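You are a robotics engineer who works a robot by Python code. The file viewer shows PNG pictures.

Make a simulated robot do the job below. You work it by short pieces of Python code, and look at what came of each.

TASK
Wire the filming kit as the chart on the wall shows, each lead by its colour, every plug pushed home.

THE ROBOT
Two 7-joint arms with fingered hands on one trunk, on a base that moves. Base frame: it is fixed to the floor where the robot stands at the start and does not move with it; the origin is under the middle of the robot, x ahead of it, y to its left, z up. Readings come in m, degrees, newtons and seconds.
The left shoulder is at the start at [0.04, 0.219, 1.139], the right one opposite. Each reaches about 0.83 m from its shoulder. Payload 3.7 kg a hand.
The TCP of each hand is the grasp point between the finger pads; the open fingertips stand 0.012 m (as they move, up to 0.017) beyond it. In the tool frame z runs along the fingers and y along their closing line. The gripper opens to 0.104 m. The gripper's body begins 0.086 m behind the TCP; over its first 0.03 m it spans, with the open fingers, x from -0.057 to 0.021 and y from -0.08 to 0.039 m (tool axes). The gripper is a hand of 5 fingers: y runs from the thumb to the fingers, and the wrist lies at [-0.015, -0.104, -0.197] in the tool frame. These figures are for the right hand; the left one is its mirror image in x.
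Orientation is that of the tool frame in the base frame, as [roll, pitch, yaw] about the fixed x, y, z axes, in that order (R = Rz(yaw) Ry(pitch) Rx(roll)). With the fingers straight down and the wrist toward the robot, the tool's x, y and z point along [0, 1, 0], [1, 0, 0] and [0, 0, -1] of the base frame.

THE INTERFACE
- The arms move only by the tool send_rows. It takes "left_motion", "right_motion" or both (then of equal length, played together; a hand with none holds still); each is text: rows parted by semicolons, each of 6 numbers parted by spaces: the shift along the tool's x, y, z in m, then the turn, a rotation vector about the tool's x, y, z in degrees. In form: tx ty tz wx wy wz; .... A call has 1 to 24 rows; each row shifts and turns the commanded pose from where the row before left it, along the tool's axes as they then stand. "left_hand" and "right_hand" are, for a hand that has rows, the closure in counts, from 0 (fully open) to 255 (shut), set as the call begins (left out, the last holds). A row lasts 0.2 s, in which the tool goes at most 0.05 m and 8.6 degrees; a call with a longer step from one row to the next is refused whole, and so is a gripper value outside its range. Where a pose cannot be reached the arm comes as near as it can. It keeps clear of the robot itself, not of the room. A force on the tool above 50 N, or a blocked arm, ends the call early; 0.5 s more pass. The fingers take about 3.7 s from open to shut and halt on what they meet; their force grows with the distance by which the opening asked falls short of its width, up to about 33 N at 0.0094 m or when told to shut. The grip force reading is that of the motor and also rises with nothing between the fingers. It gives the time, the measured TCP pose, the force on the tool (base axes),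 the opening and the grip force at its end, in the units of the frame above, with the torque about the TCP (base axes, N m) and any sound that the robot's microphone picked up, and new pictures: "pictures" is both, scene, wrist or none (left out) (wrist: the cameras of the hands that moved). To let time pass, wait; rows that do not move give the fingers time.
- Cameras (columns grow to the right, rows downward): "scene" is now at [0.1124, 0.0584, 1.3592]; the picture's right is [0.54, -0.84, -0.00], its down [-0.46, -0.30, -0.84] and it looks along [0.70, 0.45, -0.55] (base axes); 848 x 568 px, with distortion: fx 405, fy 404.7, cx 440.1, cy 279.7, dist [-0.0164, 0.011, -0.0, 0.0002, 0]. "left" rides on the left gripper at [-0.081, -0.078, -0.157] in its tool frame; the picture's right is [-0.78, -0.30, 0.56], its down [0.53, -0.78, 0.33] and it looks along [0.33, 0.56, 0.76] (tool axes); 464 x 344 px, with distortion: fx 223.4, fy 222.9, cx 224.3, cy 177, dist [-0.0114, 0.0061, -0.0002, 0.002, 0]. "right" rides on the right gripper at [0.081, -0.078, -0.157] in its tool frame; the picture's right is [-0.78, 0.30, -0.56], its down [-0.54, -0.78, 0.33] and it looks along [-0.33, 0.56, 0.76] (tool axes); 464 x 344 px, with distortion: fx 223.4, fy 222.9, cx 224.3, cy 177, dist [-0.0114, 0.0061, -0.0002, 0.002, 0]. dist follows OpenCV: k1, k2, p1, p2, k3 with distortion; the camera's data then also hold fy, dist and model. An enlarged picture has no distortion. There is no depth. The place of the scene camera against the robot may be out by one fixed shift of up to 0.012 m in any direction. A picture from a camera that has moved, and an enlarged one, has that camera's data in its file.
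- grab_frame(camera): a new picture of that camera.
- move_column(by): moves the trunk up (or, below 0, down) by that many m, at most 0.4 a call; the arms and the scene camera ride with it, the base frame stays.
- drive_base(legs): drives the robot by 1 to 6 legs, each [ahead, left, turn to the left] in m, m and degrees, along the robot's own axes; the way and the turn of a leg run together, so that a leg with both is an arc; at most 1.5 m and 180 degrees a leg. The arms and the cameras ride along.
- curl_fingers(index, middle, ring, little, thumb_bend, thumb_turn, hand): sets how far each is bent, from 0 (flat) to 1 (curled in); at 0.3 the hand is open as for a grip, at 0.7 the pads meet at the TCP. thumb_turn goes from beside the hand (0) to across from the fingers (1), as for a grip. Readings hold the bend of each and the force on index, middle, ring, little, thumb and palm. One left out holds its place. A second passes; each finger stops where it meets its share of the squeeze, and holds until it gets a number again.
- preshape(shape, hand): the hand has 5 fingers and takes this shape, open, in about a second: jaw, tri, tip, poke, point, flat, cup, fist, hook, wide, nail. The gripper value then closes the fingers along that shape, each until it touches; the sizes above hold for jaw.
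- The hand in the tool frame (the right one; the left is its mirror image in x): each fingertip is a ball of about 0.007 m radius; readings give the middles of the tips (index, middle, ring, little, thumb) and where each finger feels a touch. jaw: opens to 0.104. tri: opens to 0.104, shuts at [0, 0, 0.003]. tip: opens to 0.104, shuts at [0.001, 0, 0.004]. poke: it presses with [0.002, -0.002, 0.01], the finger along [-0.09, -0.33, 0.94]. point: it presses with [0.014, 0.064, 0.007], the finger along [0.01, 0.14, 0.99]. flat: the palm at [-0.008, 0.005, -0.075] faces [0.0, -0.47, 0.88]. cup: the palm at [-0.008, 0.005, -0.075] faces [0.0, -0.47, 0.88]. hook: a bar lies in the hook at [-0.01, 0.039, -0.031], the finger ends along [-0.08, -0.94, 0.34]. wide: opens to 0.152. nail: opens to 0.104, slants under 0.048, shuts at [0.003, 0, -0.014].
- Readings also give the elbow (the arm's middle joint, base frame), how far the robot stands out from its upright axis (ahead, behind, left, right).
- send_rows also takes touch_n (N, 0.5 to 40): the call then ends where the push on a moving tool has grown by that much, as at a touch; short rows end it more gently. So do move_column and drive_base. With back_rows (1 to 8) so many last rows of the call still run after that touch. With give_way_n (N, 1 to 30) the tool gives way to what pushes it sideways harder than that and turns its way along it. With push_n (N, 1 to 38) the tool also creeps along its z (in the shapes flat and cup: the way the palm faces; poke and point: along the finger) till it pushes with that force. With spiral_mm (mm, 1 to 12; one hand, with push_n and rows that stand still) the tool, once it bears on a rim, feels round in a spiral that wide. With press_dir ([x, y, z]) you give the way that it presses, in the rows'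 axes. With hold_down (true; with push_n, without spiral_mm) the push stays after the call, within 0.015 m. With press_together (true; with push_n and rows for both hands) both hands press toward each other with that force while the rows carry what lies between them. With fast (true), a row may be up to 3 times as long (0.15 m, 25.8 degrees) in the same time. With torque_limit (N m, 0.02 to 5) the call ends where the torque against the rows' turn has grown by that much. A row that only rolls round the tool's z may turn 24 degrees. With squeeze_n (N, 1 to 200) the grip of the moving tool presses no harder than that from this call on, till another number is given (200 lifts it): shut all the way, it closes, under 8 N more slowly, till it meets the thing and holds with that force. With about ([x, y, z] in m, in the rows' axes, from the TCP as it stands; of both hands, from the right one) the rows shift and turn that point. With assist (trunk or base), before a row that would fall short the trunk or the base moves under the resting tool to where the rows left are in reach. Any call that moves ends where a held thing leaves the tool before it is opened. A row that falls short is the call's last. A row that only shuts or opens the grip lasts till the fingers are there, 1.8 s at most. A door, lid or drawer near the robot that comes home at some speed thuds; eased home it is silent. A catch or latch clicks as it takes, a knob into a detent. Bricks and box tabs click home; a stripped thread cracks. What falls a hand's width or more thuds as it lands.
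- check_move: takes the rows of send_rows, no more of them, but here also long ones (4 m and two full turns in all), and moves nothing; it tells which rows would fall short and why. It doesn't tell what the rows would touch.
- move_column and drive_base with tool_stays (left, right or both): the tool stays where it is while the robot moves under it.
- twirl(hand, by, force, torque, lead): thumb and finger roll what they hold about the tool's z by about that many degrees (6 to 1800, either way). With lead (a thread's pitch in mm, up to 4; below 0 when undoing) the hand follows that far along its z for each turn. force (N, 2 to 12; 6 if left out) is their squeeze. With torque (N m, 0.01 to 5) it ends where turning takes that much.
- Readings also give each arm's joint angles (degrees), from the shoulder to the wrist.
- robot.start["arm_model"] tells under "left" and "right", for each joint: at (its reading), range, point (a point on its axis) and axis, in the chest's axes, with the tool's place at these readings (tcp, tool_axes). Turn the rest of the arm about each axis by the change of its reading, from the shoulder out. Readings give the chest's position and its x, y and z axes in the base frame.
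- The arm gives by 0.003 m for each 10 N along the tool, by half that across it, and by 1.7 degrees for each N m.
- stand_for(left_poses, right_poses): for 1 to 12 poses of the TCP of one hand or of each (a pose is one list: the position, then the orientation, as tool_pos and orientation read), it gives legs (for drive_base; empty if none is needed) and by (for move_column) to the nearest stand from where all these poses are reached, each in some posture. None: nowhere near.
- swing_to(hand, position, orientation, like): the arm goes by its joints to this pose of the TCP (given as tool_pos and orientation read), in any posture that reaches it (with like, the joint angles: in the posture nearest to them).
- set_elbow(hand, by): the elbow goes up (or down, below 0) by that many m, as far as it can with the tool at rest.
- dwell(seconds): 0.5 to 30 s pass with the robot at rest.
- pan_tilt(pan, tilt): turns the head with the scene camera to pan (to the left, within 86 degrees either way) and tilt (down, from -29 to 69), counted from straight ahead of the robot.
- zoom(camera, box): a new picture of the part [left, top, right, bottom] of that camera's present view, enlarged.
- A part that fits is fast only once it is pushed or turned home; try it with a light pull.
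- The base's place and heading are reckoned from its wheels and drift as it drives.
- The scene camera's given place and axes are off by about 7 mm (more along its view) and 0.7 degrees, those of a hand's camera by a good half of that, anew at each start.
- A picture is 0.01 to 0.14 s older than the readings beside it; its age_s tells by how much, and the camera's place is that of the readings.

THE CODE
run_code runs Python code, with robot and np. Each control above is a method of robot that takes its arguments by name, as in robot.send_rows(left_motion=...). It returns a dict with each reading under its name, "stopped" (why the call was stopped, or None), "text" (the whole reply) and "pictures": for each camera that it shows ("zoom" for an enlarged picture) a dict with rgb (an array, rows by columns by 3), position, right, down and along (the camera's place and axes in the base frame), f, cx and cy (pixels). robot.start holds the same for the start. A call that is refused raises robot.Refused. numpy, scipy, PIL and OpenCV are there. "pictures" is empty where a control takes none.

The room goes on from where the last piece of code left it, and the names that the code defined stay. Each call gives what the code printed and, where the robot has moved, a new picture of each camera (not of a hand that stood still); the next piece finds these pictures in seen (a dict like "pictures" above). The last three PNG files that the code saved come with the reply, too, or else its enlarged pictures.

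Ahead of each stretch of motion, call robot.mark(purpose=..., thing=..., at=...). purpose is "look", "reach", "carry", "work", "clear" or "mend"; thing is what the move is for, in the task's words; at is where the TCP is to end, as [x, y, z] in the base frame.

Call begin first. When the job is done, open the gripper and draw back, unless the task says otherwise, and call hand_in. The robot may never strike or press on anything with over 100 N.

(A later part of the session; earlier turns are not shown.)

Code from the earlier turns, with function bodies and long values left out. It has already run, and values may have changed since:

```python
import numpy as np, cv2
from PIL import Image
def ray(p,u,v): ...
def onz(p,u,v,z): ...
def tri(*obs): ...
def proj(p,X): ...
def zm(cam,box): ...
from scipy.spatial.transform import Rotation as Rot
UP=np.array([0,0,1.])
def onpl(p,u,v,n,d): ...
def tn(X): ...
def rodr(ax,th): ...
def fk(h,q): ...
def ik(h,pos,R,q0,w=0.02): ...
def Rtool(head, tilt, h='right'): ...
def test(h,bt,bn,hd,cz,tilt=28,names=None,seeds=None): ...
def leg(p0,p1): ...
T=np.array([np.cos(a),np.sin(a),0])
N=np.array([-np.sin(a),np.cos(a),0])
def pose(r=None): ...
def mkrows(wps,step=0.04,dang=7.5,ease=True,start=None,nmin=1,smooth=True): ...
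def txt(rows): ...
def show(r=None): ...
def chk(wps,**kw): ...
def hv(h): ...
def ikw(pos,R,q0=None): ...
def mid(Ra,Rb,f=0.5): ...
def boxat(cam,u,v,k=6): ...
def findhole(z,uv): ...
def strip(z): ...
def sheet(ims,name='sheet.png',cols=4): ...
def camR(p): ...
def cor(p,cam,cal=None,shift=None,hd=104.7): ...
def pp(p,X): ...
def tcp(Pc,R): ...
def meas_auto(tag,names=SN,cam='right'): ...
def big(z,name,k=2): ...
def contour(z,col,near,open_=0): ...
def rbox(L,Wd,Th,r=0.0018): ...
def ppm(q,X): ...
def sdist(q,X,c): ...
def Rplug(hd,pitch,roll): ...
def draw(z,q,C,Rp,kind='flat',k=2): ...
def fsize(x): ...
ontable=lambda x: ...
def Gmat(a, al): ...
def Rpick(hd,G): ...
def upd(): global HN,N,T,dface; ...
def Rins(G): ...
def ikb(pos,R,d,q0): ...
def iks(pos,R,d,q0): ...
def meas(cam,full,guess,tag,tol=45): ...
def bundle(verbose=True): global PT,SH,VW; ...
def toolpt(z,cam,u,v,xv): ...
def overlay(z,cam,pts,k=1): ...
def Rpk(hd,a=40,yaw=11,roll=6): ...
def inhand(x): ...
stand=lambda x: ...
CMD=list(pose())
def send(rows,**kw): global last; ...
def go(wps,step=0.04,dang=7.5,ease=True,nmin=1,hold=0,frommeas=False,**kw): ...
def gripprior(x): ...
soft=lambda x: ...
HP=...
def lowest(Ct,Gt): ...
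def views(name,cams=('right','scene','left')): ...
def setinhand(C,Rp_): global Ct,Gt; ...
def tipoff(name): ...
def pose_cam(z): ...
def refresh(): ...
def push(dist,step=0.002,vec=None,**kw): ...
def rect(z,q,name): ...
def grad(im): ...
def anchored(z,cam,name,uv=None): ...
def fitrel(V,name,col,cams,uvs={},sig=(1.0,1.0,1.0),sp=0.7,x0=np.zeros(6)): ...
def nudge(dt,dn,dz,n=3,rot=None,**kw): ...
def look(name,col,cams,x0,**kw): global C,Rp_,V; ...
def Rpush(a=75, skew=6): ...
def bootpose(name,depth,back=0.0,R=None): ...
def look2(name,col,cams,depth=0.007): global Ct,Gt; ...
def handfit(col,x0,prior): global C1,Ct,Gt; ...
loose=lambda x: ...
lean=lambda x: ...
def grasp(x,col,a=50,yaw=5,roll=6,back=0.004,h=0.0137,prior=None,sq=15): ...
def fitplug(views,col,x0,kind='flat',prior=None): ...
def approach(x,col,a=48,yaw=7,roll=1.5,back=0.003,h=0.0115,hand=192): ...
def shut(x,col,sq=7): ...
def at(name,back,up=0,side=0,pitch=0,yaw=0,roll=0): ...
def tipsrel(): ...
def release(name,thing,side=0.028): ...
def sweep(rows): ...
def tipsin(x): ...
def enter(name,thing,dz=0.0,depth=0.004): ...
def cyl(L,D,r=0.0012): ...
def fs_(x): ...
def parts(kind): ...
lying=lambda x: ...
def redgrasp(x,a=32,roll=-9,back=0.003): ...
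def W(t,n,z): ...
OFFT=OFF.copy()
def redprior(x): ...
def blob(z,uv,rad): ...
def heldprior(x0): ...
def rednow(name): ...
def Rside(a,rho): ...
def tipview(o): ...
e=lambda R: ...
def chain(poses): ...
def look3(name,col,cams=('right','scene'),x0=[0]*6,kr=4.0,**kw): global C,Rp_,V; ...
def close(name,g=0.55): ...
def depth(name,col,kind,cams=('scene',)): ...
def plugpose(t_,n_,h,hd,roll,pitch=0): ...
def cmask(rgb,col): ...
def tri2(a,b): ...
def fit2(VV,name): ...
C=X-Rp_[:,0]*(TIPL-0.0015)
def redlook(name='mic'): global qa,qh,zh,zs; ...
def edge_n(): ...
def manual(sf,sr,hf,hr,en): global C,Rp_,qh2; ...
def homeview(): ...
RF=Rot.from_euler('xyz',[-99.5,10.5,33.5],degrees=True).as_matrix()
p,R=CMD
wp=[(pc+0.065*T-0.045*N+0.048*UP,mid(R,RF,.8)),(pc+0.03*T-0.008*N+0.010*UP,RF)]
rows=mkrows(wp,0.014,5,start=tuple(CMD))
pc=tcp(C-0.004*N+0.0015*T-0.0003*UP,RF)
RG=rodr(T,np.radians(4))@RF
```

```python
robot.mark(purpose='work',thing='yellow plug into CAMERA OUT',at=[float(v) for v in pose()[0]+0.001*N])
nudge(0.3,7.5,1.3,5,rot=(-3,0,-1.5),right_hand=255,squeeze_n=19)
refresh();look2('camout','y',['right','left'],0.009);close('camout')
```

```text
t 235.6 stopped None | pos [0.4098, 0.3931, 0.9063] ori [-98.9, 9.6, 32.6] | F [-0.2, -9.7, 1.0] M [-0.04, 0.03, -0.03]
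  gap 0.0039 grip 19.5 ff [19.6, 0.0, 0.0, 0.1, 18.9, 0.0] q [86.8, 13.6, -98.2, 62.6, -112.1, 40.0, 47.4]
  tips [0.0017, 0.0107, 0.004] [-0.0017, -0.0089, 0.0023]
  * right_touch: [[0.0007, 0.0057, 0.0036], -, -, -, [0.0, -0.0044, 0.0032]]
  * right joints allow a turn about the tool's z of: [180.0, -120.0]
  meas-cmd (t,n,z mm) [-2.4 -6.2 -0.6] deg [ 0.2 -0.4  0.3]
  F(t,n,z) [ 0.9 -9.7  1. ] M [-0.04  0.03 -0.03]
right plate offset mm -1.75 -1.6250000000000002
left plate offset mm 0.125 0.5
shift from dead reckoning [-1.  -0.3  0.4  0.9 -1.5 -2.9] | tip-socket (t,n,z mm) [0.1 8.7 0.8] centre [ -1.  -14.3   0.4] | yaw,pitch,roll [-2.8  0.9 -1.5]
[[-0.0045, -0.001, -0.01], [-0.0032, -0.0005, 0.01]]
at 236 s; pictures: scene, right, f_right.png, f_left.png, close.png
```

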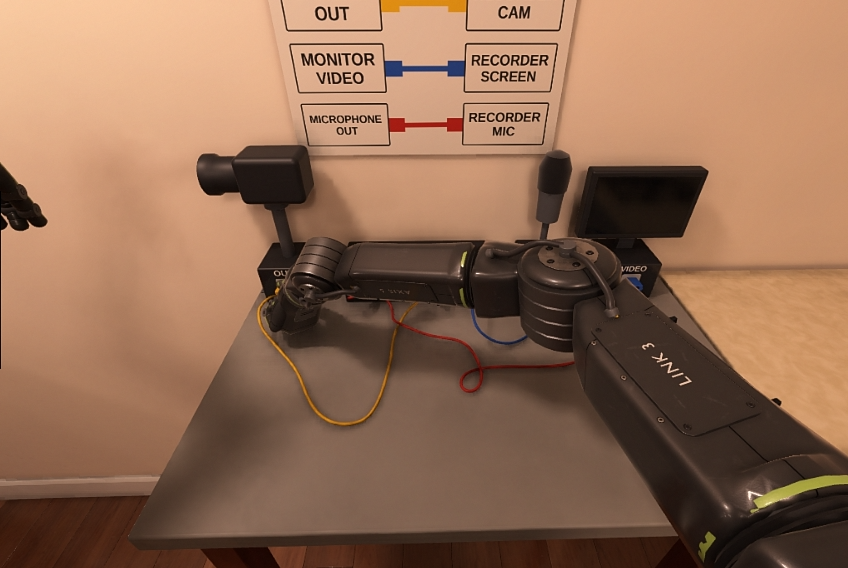

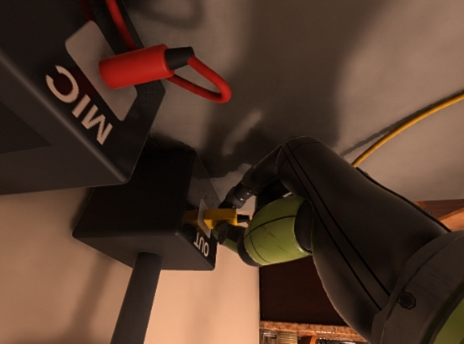

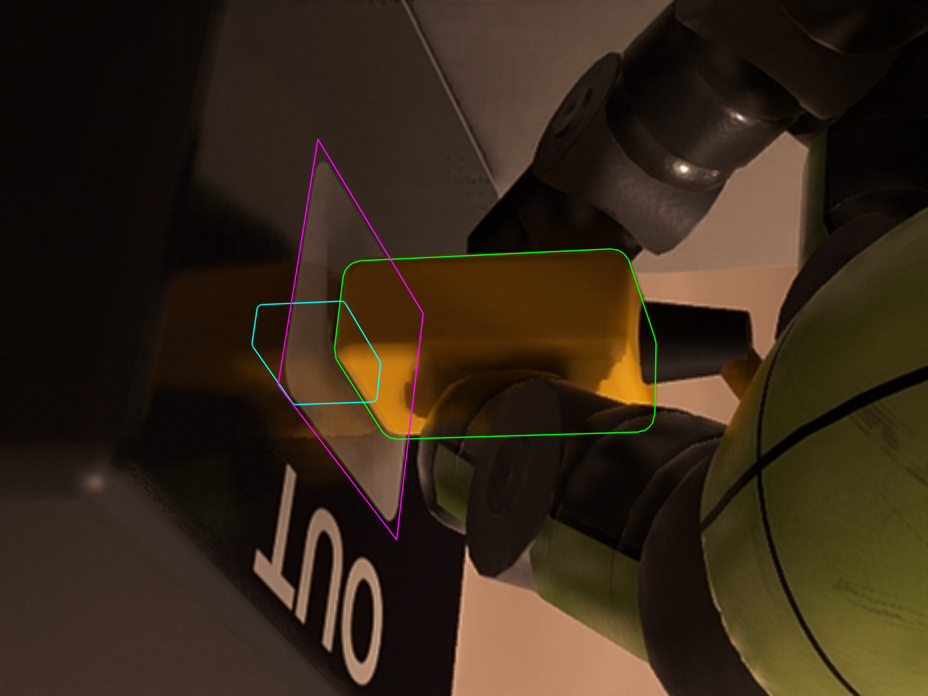

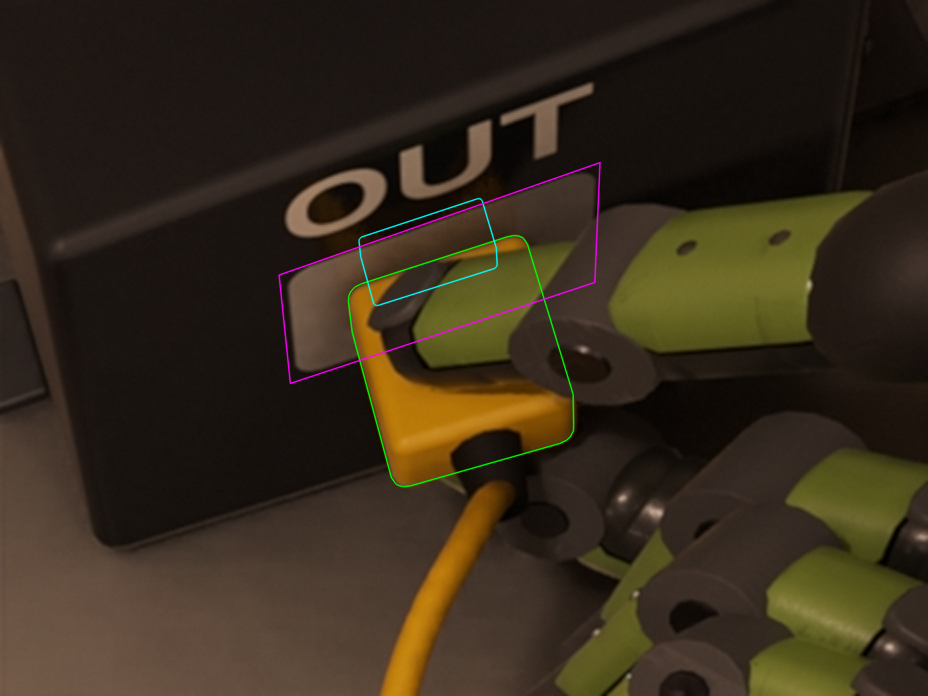

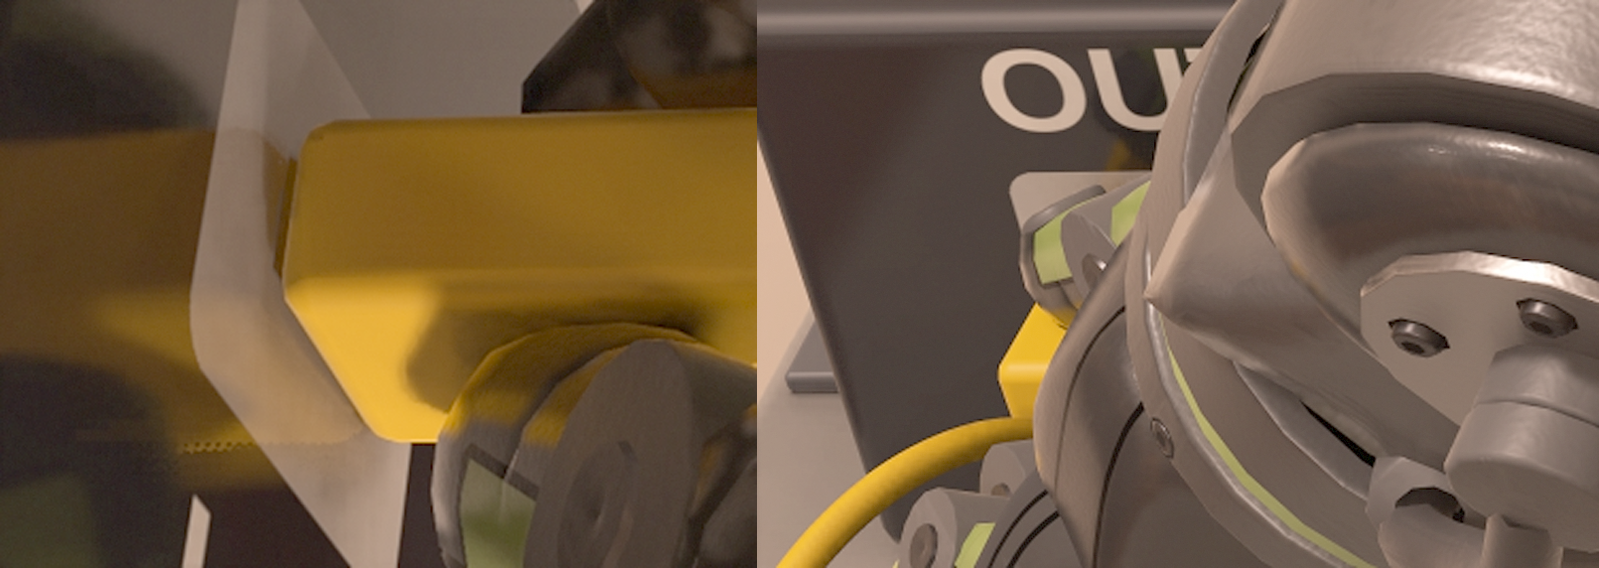

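```python
nudge(1.4,1.0,0.4,3,rot=(-0.5,0,2.0))
refresh();look2('camout','y',['right','left'],0.009);close('camout')
```

```text
t 236.5 stopped None | pos [0.4096, 0.3934, 0.9074] ori [-99.4, 10.3, 34.3] | F [0.5, -12.2, -0.7] M [0.01, 0.05, 0.08]
  gap 0.004 grip 19.1 ff [19.8, 0.0, 0.0, 0.0, 18.7, 0.1] q [86.4, 14.4, -97.3, 62.1, -108.6, 39.4, 42.4]
  tips [0.0021, 0.0103, 0.0051] [-0.0017, -0.0089, 0.0023]
  * right_touch: [[0.0007, 0.0072, 0.0043], -, -, -, [-0.0001, -0.0036, 0.0031]]
  * right joints allow a turn about the tool's z of: [180.0, -120.0]
  meas-cmd (t,n,z mm) [-4.  -6.9  0.1] deg [-0.1 -0.2  0.1]
  F(t,n,z) [  1.9 -12.1  -0.7] M [0.   0.05 0.08]
right plate offset mm 0.75 -0.875
left plate offset mm 0.125 0.5
shift from dead reckoning [-0.3  0.   0.6  0.  -1.6 -0.9] | tip-socket (t,n,z mm) [0.1 9.  0.7] centre [ -0.3 -14.    0.6] | yaw,pitch,roll [-0.9  0.  -1.6]
[[-0.002, -0.0003, -0.0103], [-0.0019, -0.0004, 0.0095]]
at 236 s; pictures: scene, f_right.png, f_left.png, close.png
```

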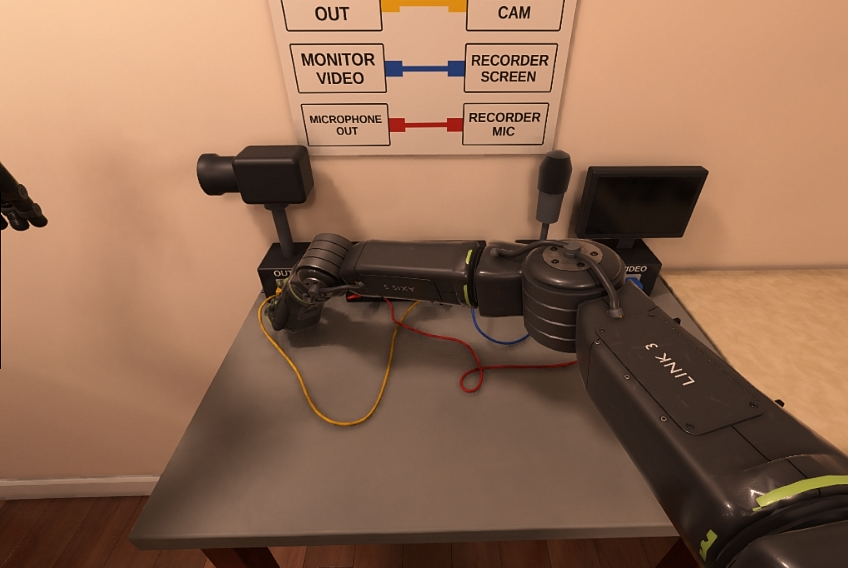

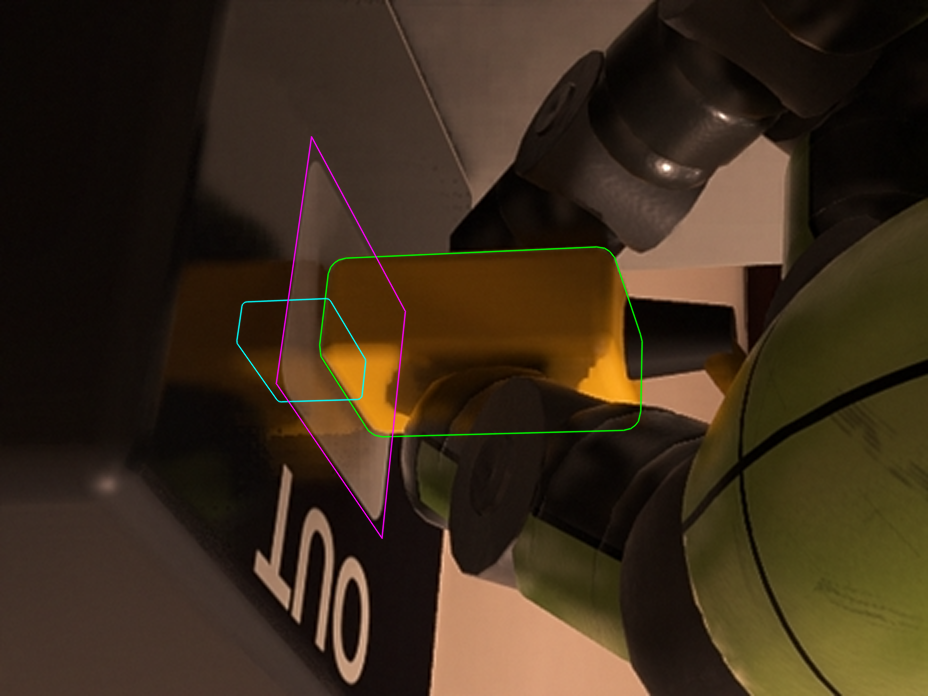

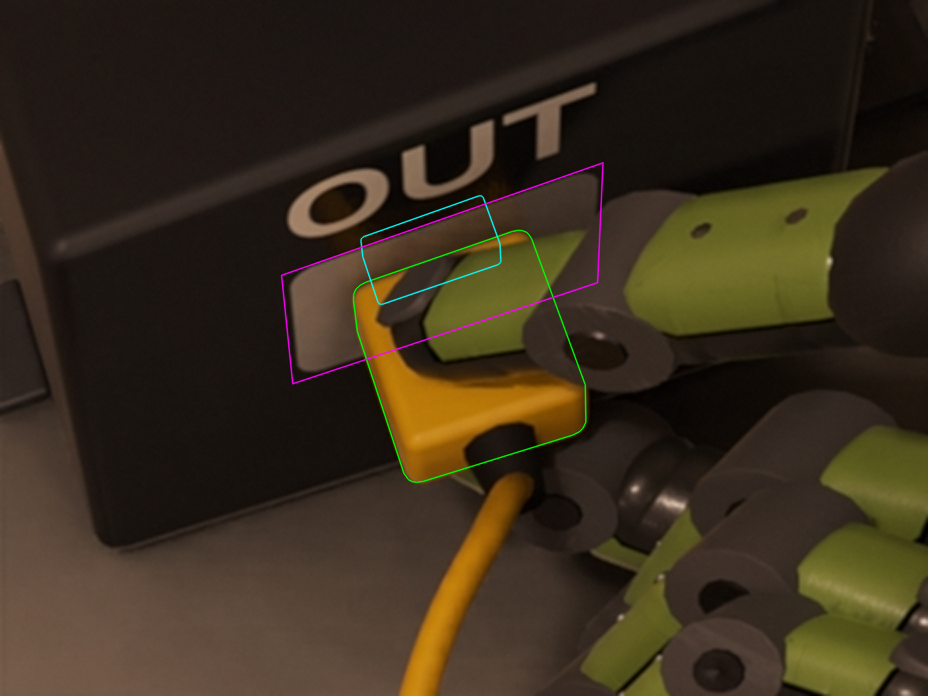

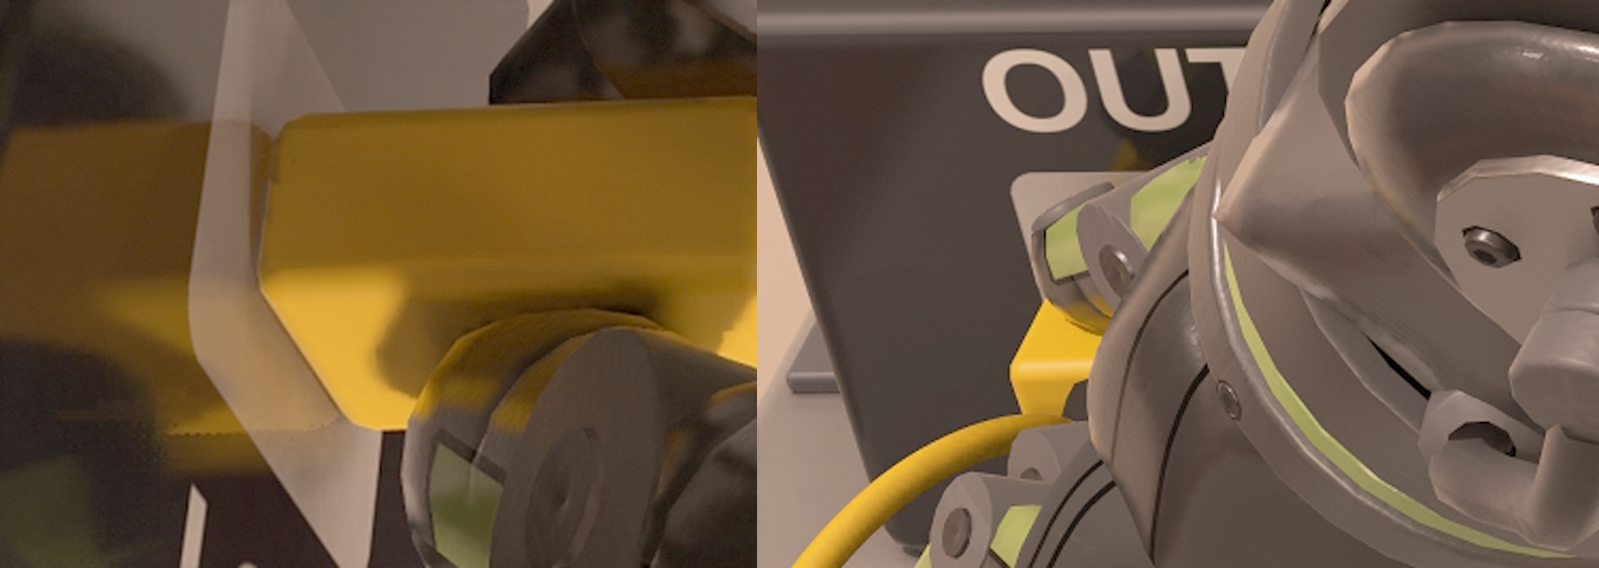

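```python
nudge(-1.9,-9.6,-1.5,5,rot=(3.5,0,-0.3),right_hand=255,squeeze_n=10)
refresh();look2('camout','y',['right','left'],0.009);close('camout')
```

```text
t 237.9 stopped None | pos [0.4095, 0.3929, 0.9056] ori [-96.4, 7.6, 34.4] | F [-1.2, 1.1, 1.4] M [0.05, -0.08, -0.06]
  gap 0.0035 grip 10.7 ff [9.9, 0.1, 0.0, 0.1, 10.6, 0.0] q [86.5, 15.0, -99.1, 65.8, -118.0, 38.5, 50.8]
  tips [0.0012, 0.01, 0.0046] [0.0011, -0.011, 0.0028]
  * right_touch: [[-0.0003, 0.0056, 0.0046], -, -, -, [0.002, -0.006, 0.0047]]
  * right joints allow a turn about the tool's z of: [180.0, -110.0]
  meas-cmd (t,n,z mm) [-2.1  2.1  0.1] deg [ 0.4 -0.3  0.1]
  F(t,n,z) [-1.3  1.   1.4] M [ 0.06 -0.07 -0.06]
right plate offset mm 0.375 -0.875
left plate offset mm 0.125 0.125
shift from dead reckoning [-0.1  0.1  0.7  1.3 -0.4  0. ] | tip-socket (t,n,z mm) [-0.1  9.1  1.2] centre [ -0.1 -13.9   0.7] | yaw,pitch,roll [ 0.   1.3 -0.4]
[[-0.0048, -0.0008, -0.0103], [-0.0021, -0.0026, 0.0106]]
at 238 s; pictures: scene, right, f_right.png, f_left.png, close.png
```

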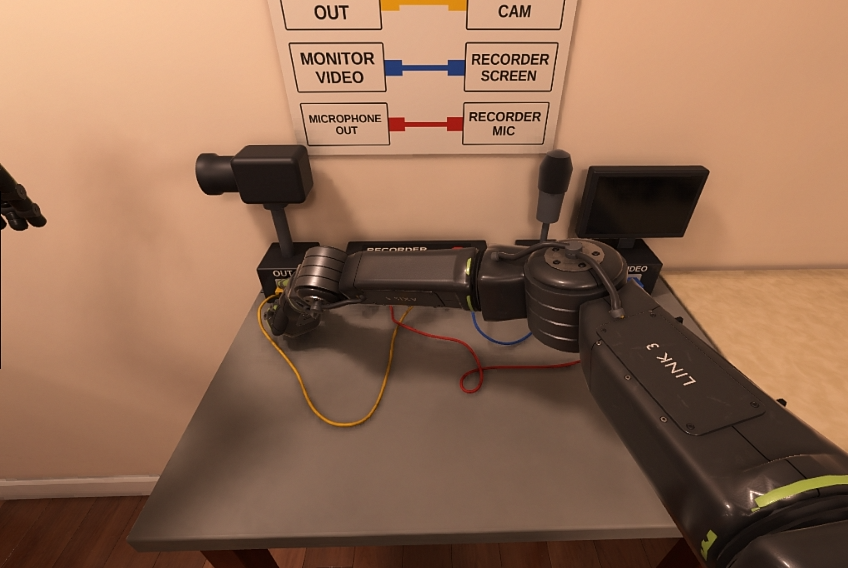

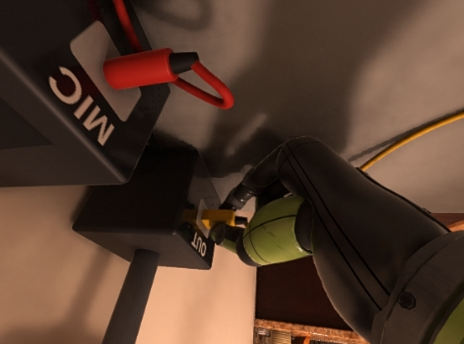

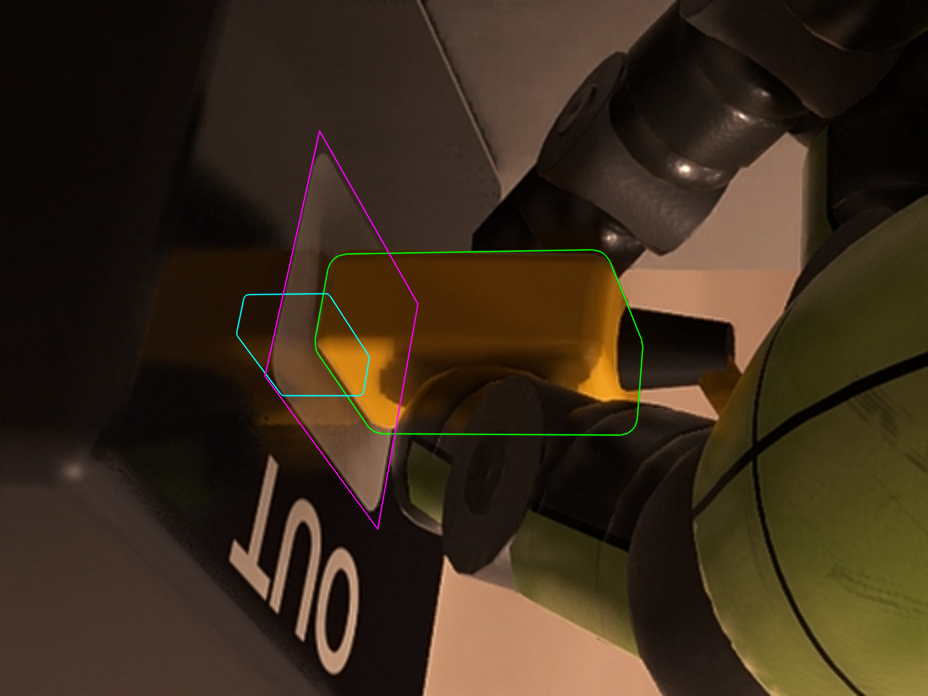

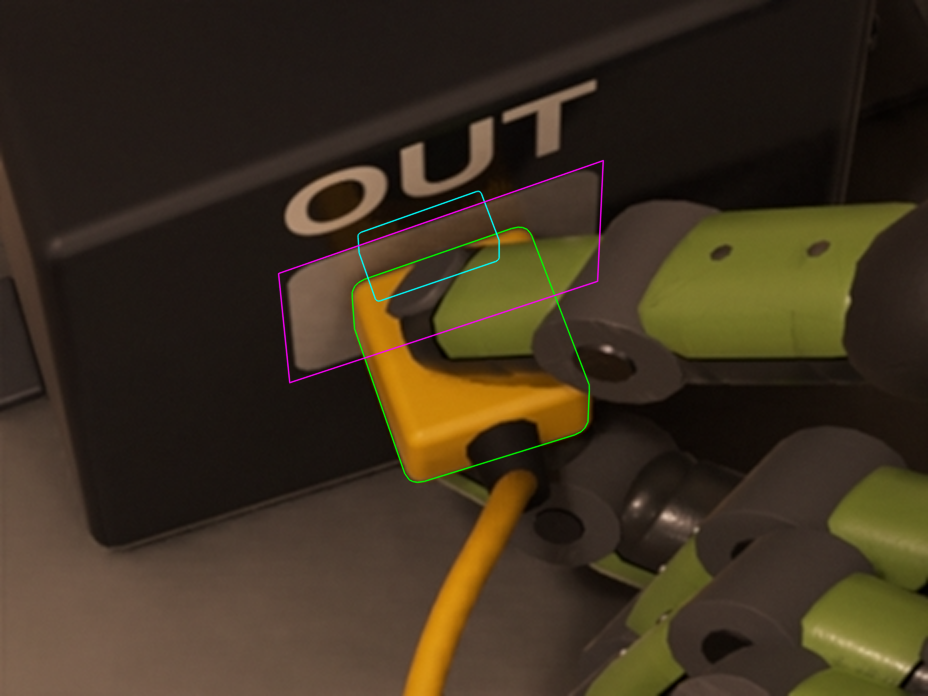

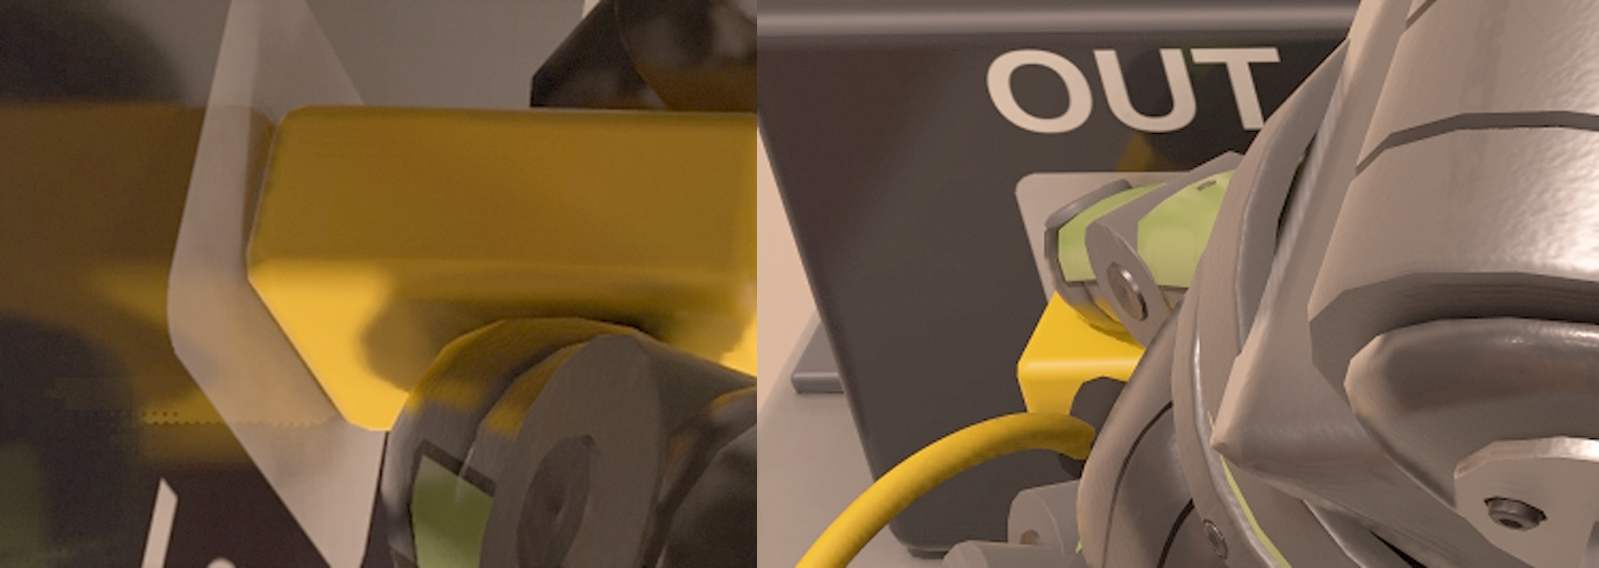

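```python
p,R=CMD
p1=p+0.032*T-0.006*N+0.010*UP
robot.mark(purpose='clear',thing='yellow plug at CAMERA OUT',at=[float(v) for v in p1])
send([np.r_[R.T@(0.001*N),0,0,0]],right_hand=188)
go([(p+0.014*T+0.003*UP,R),(p1,RF)],step=0.011)
refresh();look2('camout','y',['right','scene'],0.009);close('camout')
```

```text
t 238.5 stopped None | pos [0.4096, 0.3922, 0.9059] ori [-96.5, 7.6, 34.3] | F [-0.3, -0.3, 0.4] M [0.0, -0.03, 0.02]
  gap 0.0076 grip 0.1 ff [0.1, 0.1, 0.0, 0.0, 0.1, 0.0] q [86.4, 14.9, -99.1, 65.7, -117.8, 38.5, 50.6]
  tips [0.0006, 0.012, 0.005] [0.001, -0.0139, 0.0029]
  * right joints allow a turn about the tool's z of: [180.0, -110.0]
  meas-cmd (t,n,z mm) [-1.9  0.4  0.4] deg [ 0.3 -0.3 -0. ]
t 240.0 stopped None | pos [0.4414, 0.3823, 0.9144] ori [-99.5, 10.2, 33.6] | F [0.1, -0.1, 0.2] M [-0.03, 0.02, -0.01]
  gap 0.0255 grip 0.0 ff [0.0, 0.1, 0.1, 0.1, 0.0, 0.1] q [88.6, 21.1, -99.2, 73.0, -112.9, 40.6, 50.0]
  tips [-0.0008, 0.0213, 0.0042] [0.001, -0.0217, 0.003]
  * right joints allow a turn about the tool's z of: [180.0, -120.0]
  meas-cmd (t,n,z mm) [-1.2  1.3 -1.1] deg [ 0.2 -0.2  0.1]
right plate offset mm -0.25 0.25
scene plate offset mm -0.75 0.5
shift from dead reckoning [-0.2  0.2  0.6 -0.1 -0.  -0.6] | tip-socket (t,n,z mm) [0.1 9.2 0.5] centre [ -0.2 -13.8   0.6] | yaw,pitch,roll [-0.6 -0.1 -0. ]
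[[-0.0164, -0.0311, -0.0108], [-0.0059, -0.0343, 0.0308]]
at 240 s; pictures: scene, right, f_right.png, f_scene.png, close.png
```

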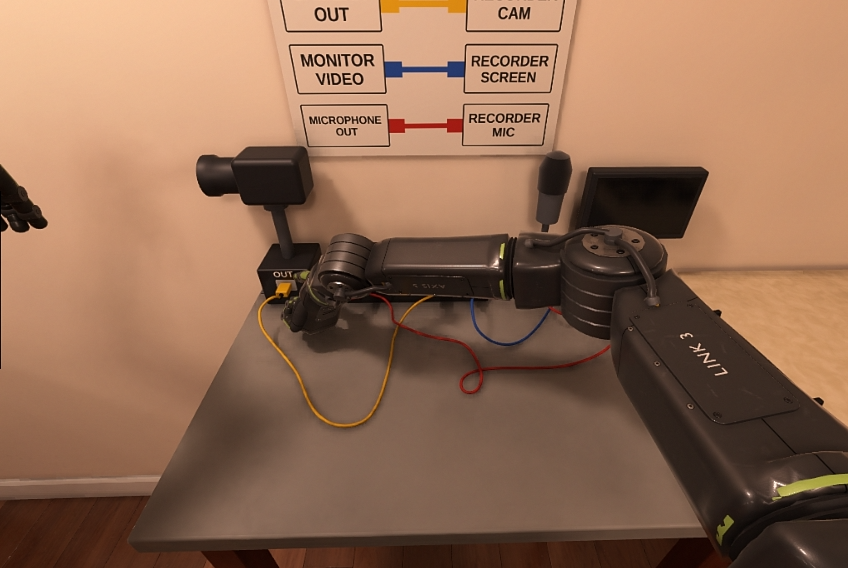

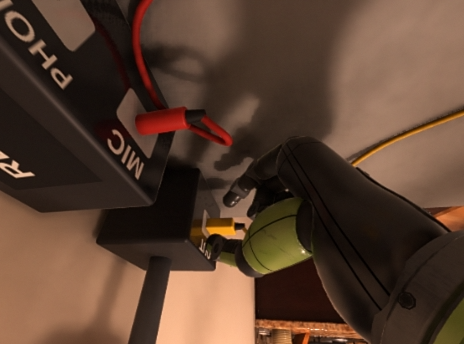

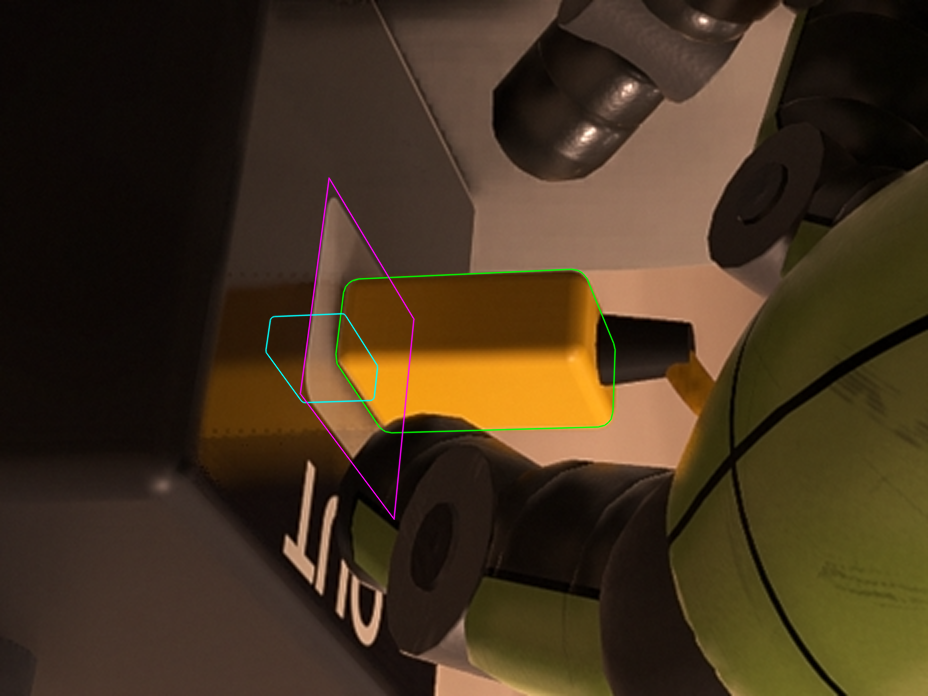

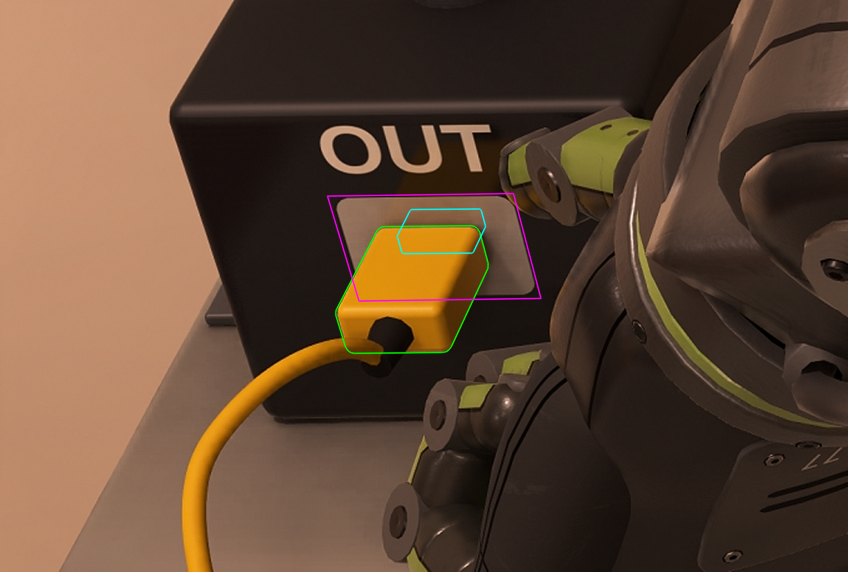

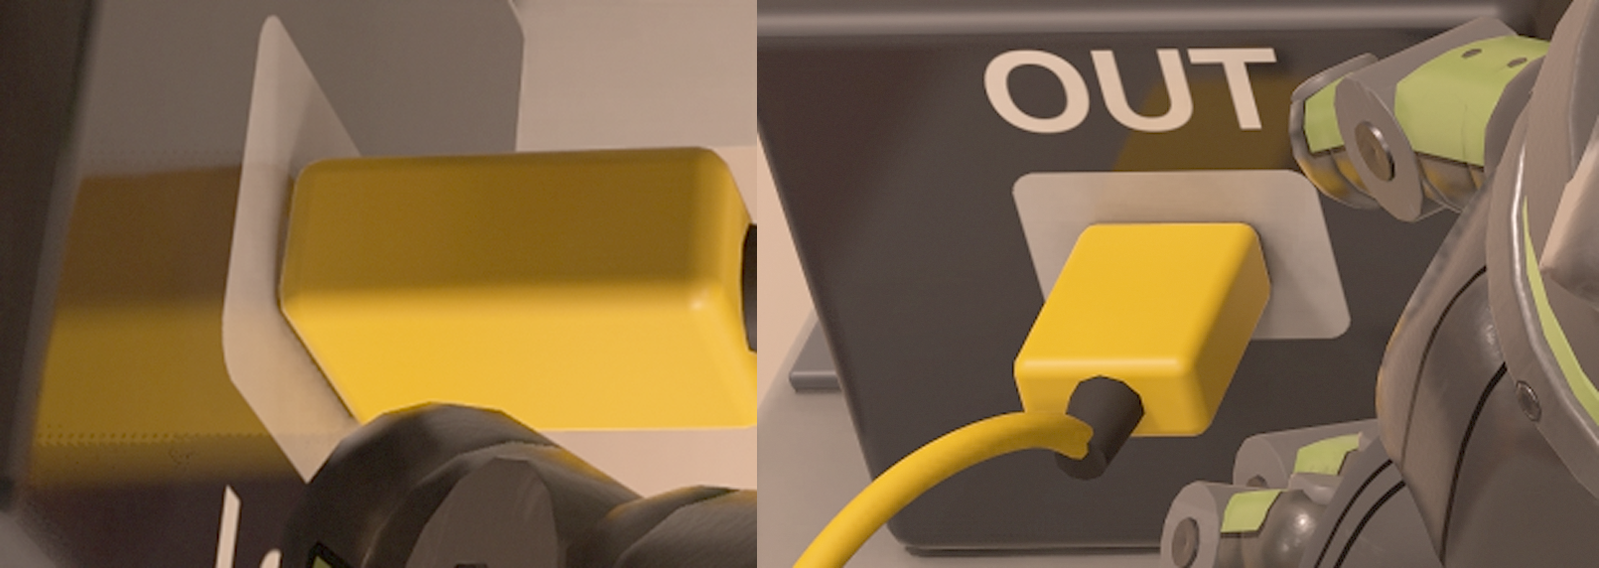

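```python
p,R=CMD
pv=tcp(PT['video']-0.018*N+0.0005*T+0.001*UP,RG)
wp=[(W(0.405,0.395,0.955),RF),(W(0.47,0.36,0.985),RF),(W(0.92,0.36,0.985),RG),(W(1.005,0.39,0.955),RG),(pv+0.03*T-0.008*N+0.010*UP,RG)]
rows=mkrows(wp,0.036,7,start=(p,R));print(len(rows));sweep(rows);c=robot.check_move(right_motion=txt(rows))['text'];print(c);assert c.startswith('every')
robot.mark(purpose='reach',thing='blue plug at MONITOR VIDEO',at=[float(v) for v in pv])
send(rows);refresh();close('video');Image.fromarray(depth('video','b','flat')).save('d.png')
```

```text
22
cam nearest the devices [1.178 0.374 1.007]
wrist nearest the devices [1.123 0.29  1.042]
tcp nearest the devices [1.002 0.428 0.916]
knuckle height [0.034 0.06  0.074 0.087 0.091 0.091 0.091 0.09  0.09  0.09  0.09  0.09
 0.09  0.089 0.089 0.089 0.089 0.08  0.069 0.057 0.032 0.02 ]
every row is in reach
right fingertips at the last pose, as now bent (base frame): [[1.04, 0.307, 0.897], [1.062, 0.265, 0.928], [1.054, 0.25, 0.934], [1.049, 0.238, 0.937], [1.043, 0.314, 0.939]]
t 245.5 stopped None | pos [1.0423, 0.3058, 0.9186] ori [-96.5, 7.8, 33.9] | F [-0.8, 0.3, 0.5] M [0.04, -0.01, -0.01]
  gap 0.0255 grip 0.1 ff [0.1, 0.0, 0.0, 0.1, 0.0, 0.0] q [99.8, 92.5, -111.7, 71.9, -43.2, 51.5, -56.6]
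  tips [-0.0008, 0.0213, 0.0042] [0.001, -0.0217, 0.003]
  * right joints allow a turn about the tool's z of: [50.0, -50.0]
  meas-cmd (t,n,z mm) [-1.8 -3.9  2.5] deg [ 0.  -0.1 -0.1]
scene plate offset mm -1.5 0.25
video depth mm, yaw, pitch, roll [ 9.11  0.06 -3.9   0.32]
at 246 s; pictures: scene, right, close.png, d.png
```

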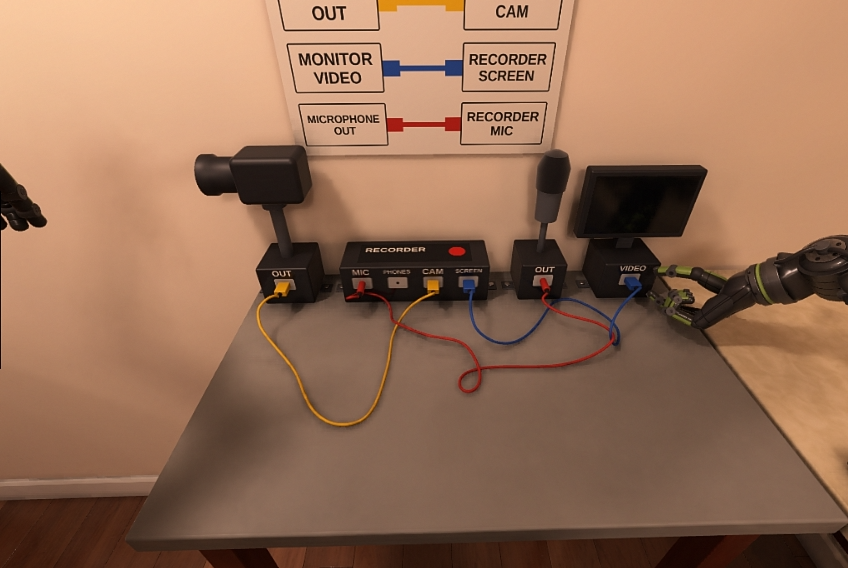

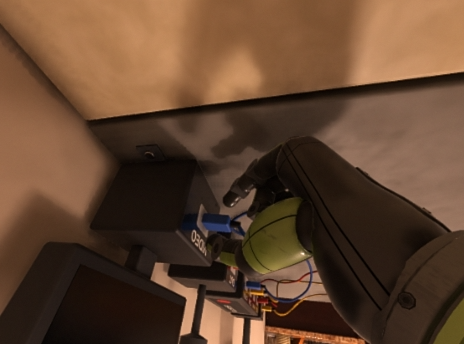

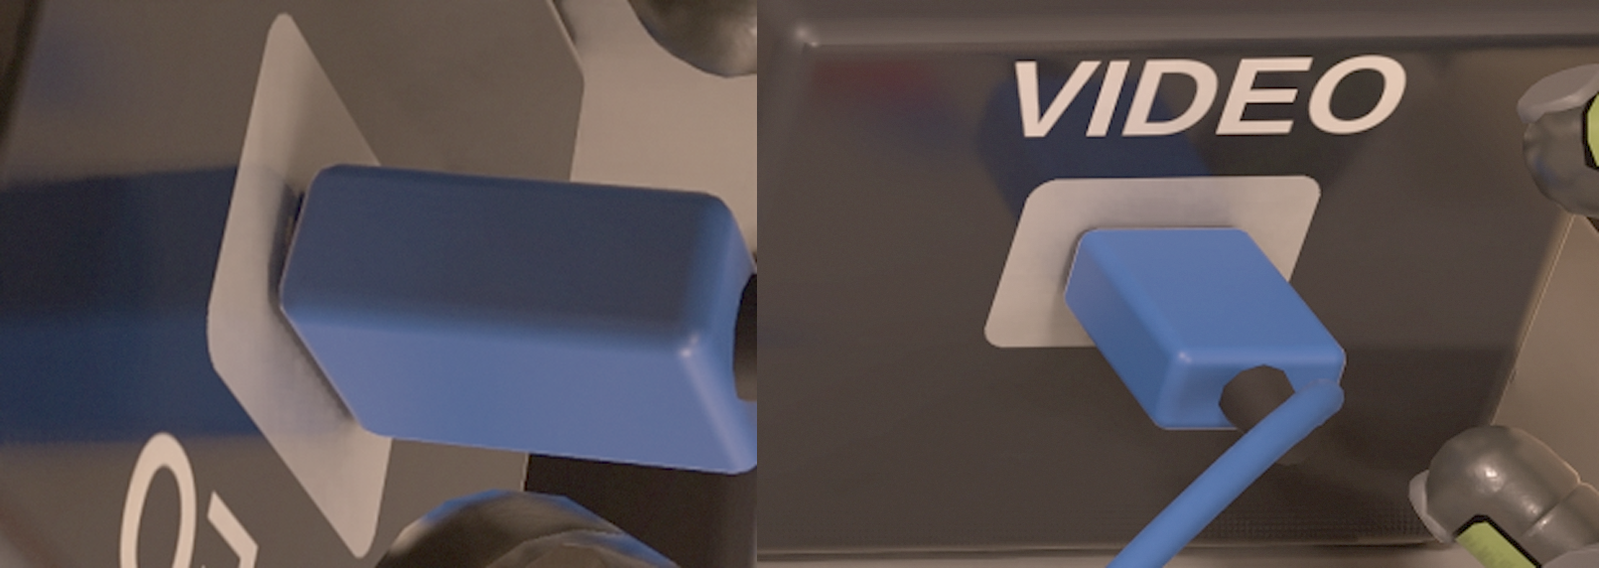

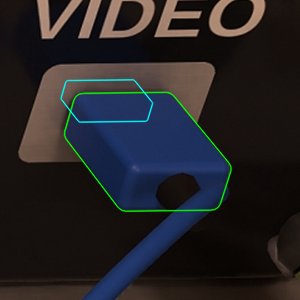

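```python
_cm2=cmask
def cmask(rgb,col):
    if col!='b': return _cm2(rgb,col)
    r,g,b=[cv2.GaussianBlur(rgb[...,i].astype(np.float32),(0,0),0.8) for i in range(3)]
    return (b>1.22*r)&(b>24)&(r>0.22*b)
pv=tcp(PT['video']-0.0185*N+0.0005*T+0.0008*UP,RG)
go([(pv+0.016*T+0.002*UP-0.002*N,RG),(pv,RG)],step=0.009,frommeas=True,right_hand=196)
send([np.zeros(6)],right_hand=255,squeeze_n=9)
refresh();look2('video','b',['right','scene'],0.009);close('video')
```

```text
t 246.9 stopped None | pos [1.0151, 0.3226, 0.9062] ori [-96.2, 7.6, 33.9] | F [-0.1, -0.4, 1.2] M [0.02, 0.01, 0.03]
  gap 0.0222 grip 0.1 ff [0.0, 0.0, 0.1, 0.0, 0.0, 0.0] q [97.6, 89.2, -112.8, 73.1, -41.7, 46.5, -55.4]
  tips [-0.0001, 0.0192, 0.0044] [-0.0001, -0.0196, 0.0039]
  * right joints allow a turn about the tool's z of: [60.0, -40.0]
  meas-cmd (t,n,z mm) [-2.1 -2.3  2.1] deg [ 0.5 -0.3 -0.2]
t 248.9 stopped None | pos [1.0151, 0.3227, 0.9065] ori [-96.3, 7.7, 34.0] | F [-0.1, 2.3, -0.3] M [-0.03, 0.0, 0.01]
  gap 0.0049 grip 9.0 ff [9.1, 0.0, 0.0, 0.0, 8.5, 0.1] q [97.7, 89.2, -112.7, 73.2, -41.8, 46.6, -55.3]
  tips [0.0013, 0.0087, 0.0044] [0.0002, -0.0104, 0.0024]
  * left_mean force: [0.09, 0.15, 0.05]
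  * right_mean force: [-0.22, 0.57, 0.17]
  * right_touch: [[0.0001, 0.0055, 0.0039], -, -, -, [0.0004, -0.0056, 0.0033]]
  * right joints allow a turn about the tool's z of: [60.0, -40.0]
  meas-cmd (t,n,z mm) [-2.2 -2.2  2.4] deg [ 0.4 -0.3 -0.1]
right plate offset mm -2.0 -0.25
scene plate offset mm -1.5 0.25
shift from dead reckoning [-0.8 -1.   1.4 -2.   0.3 -0.6] | tip-socket (t,n,z mm) [-0.6  7.9  0.6] centre [ -0.8 -15.    1.4] | yaw,pitch,roll [-0.6 -2.   0.3]
[[-0.0008, 0.0002, -0.0093], [-0.0004, -0.0008, 0.0099]]
at 249 s; pictures: scene, right, f_right.png, f_scene.png, close.png
```

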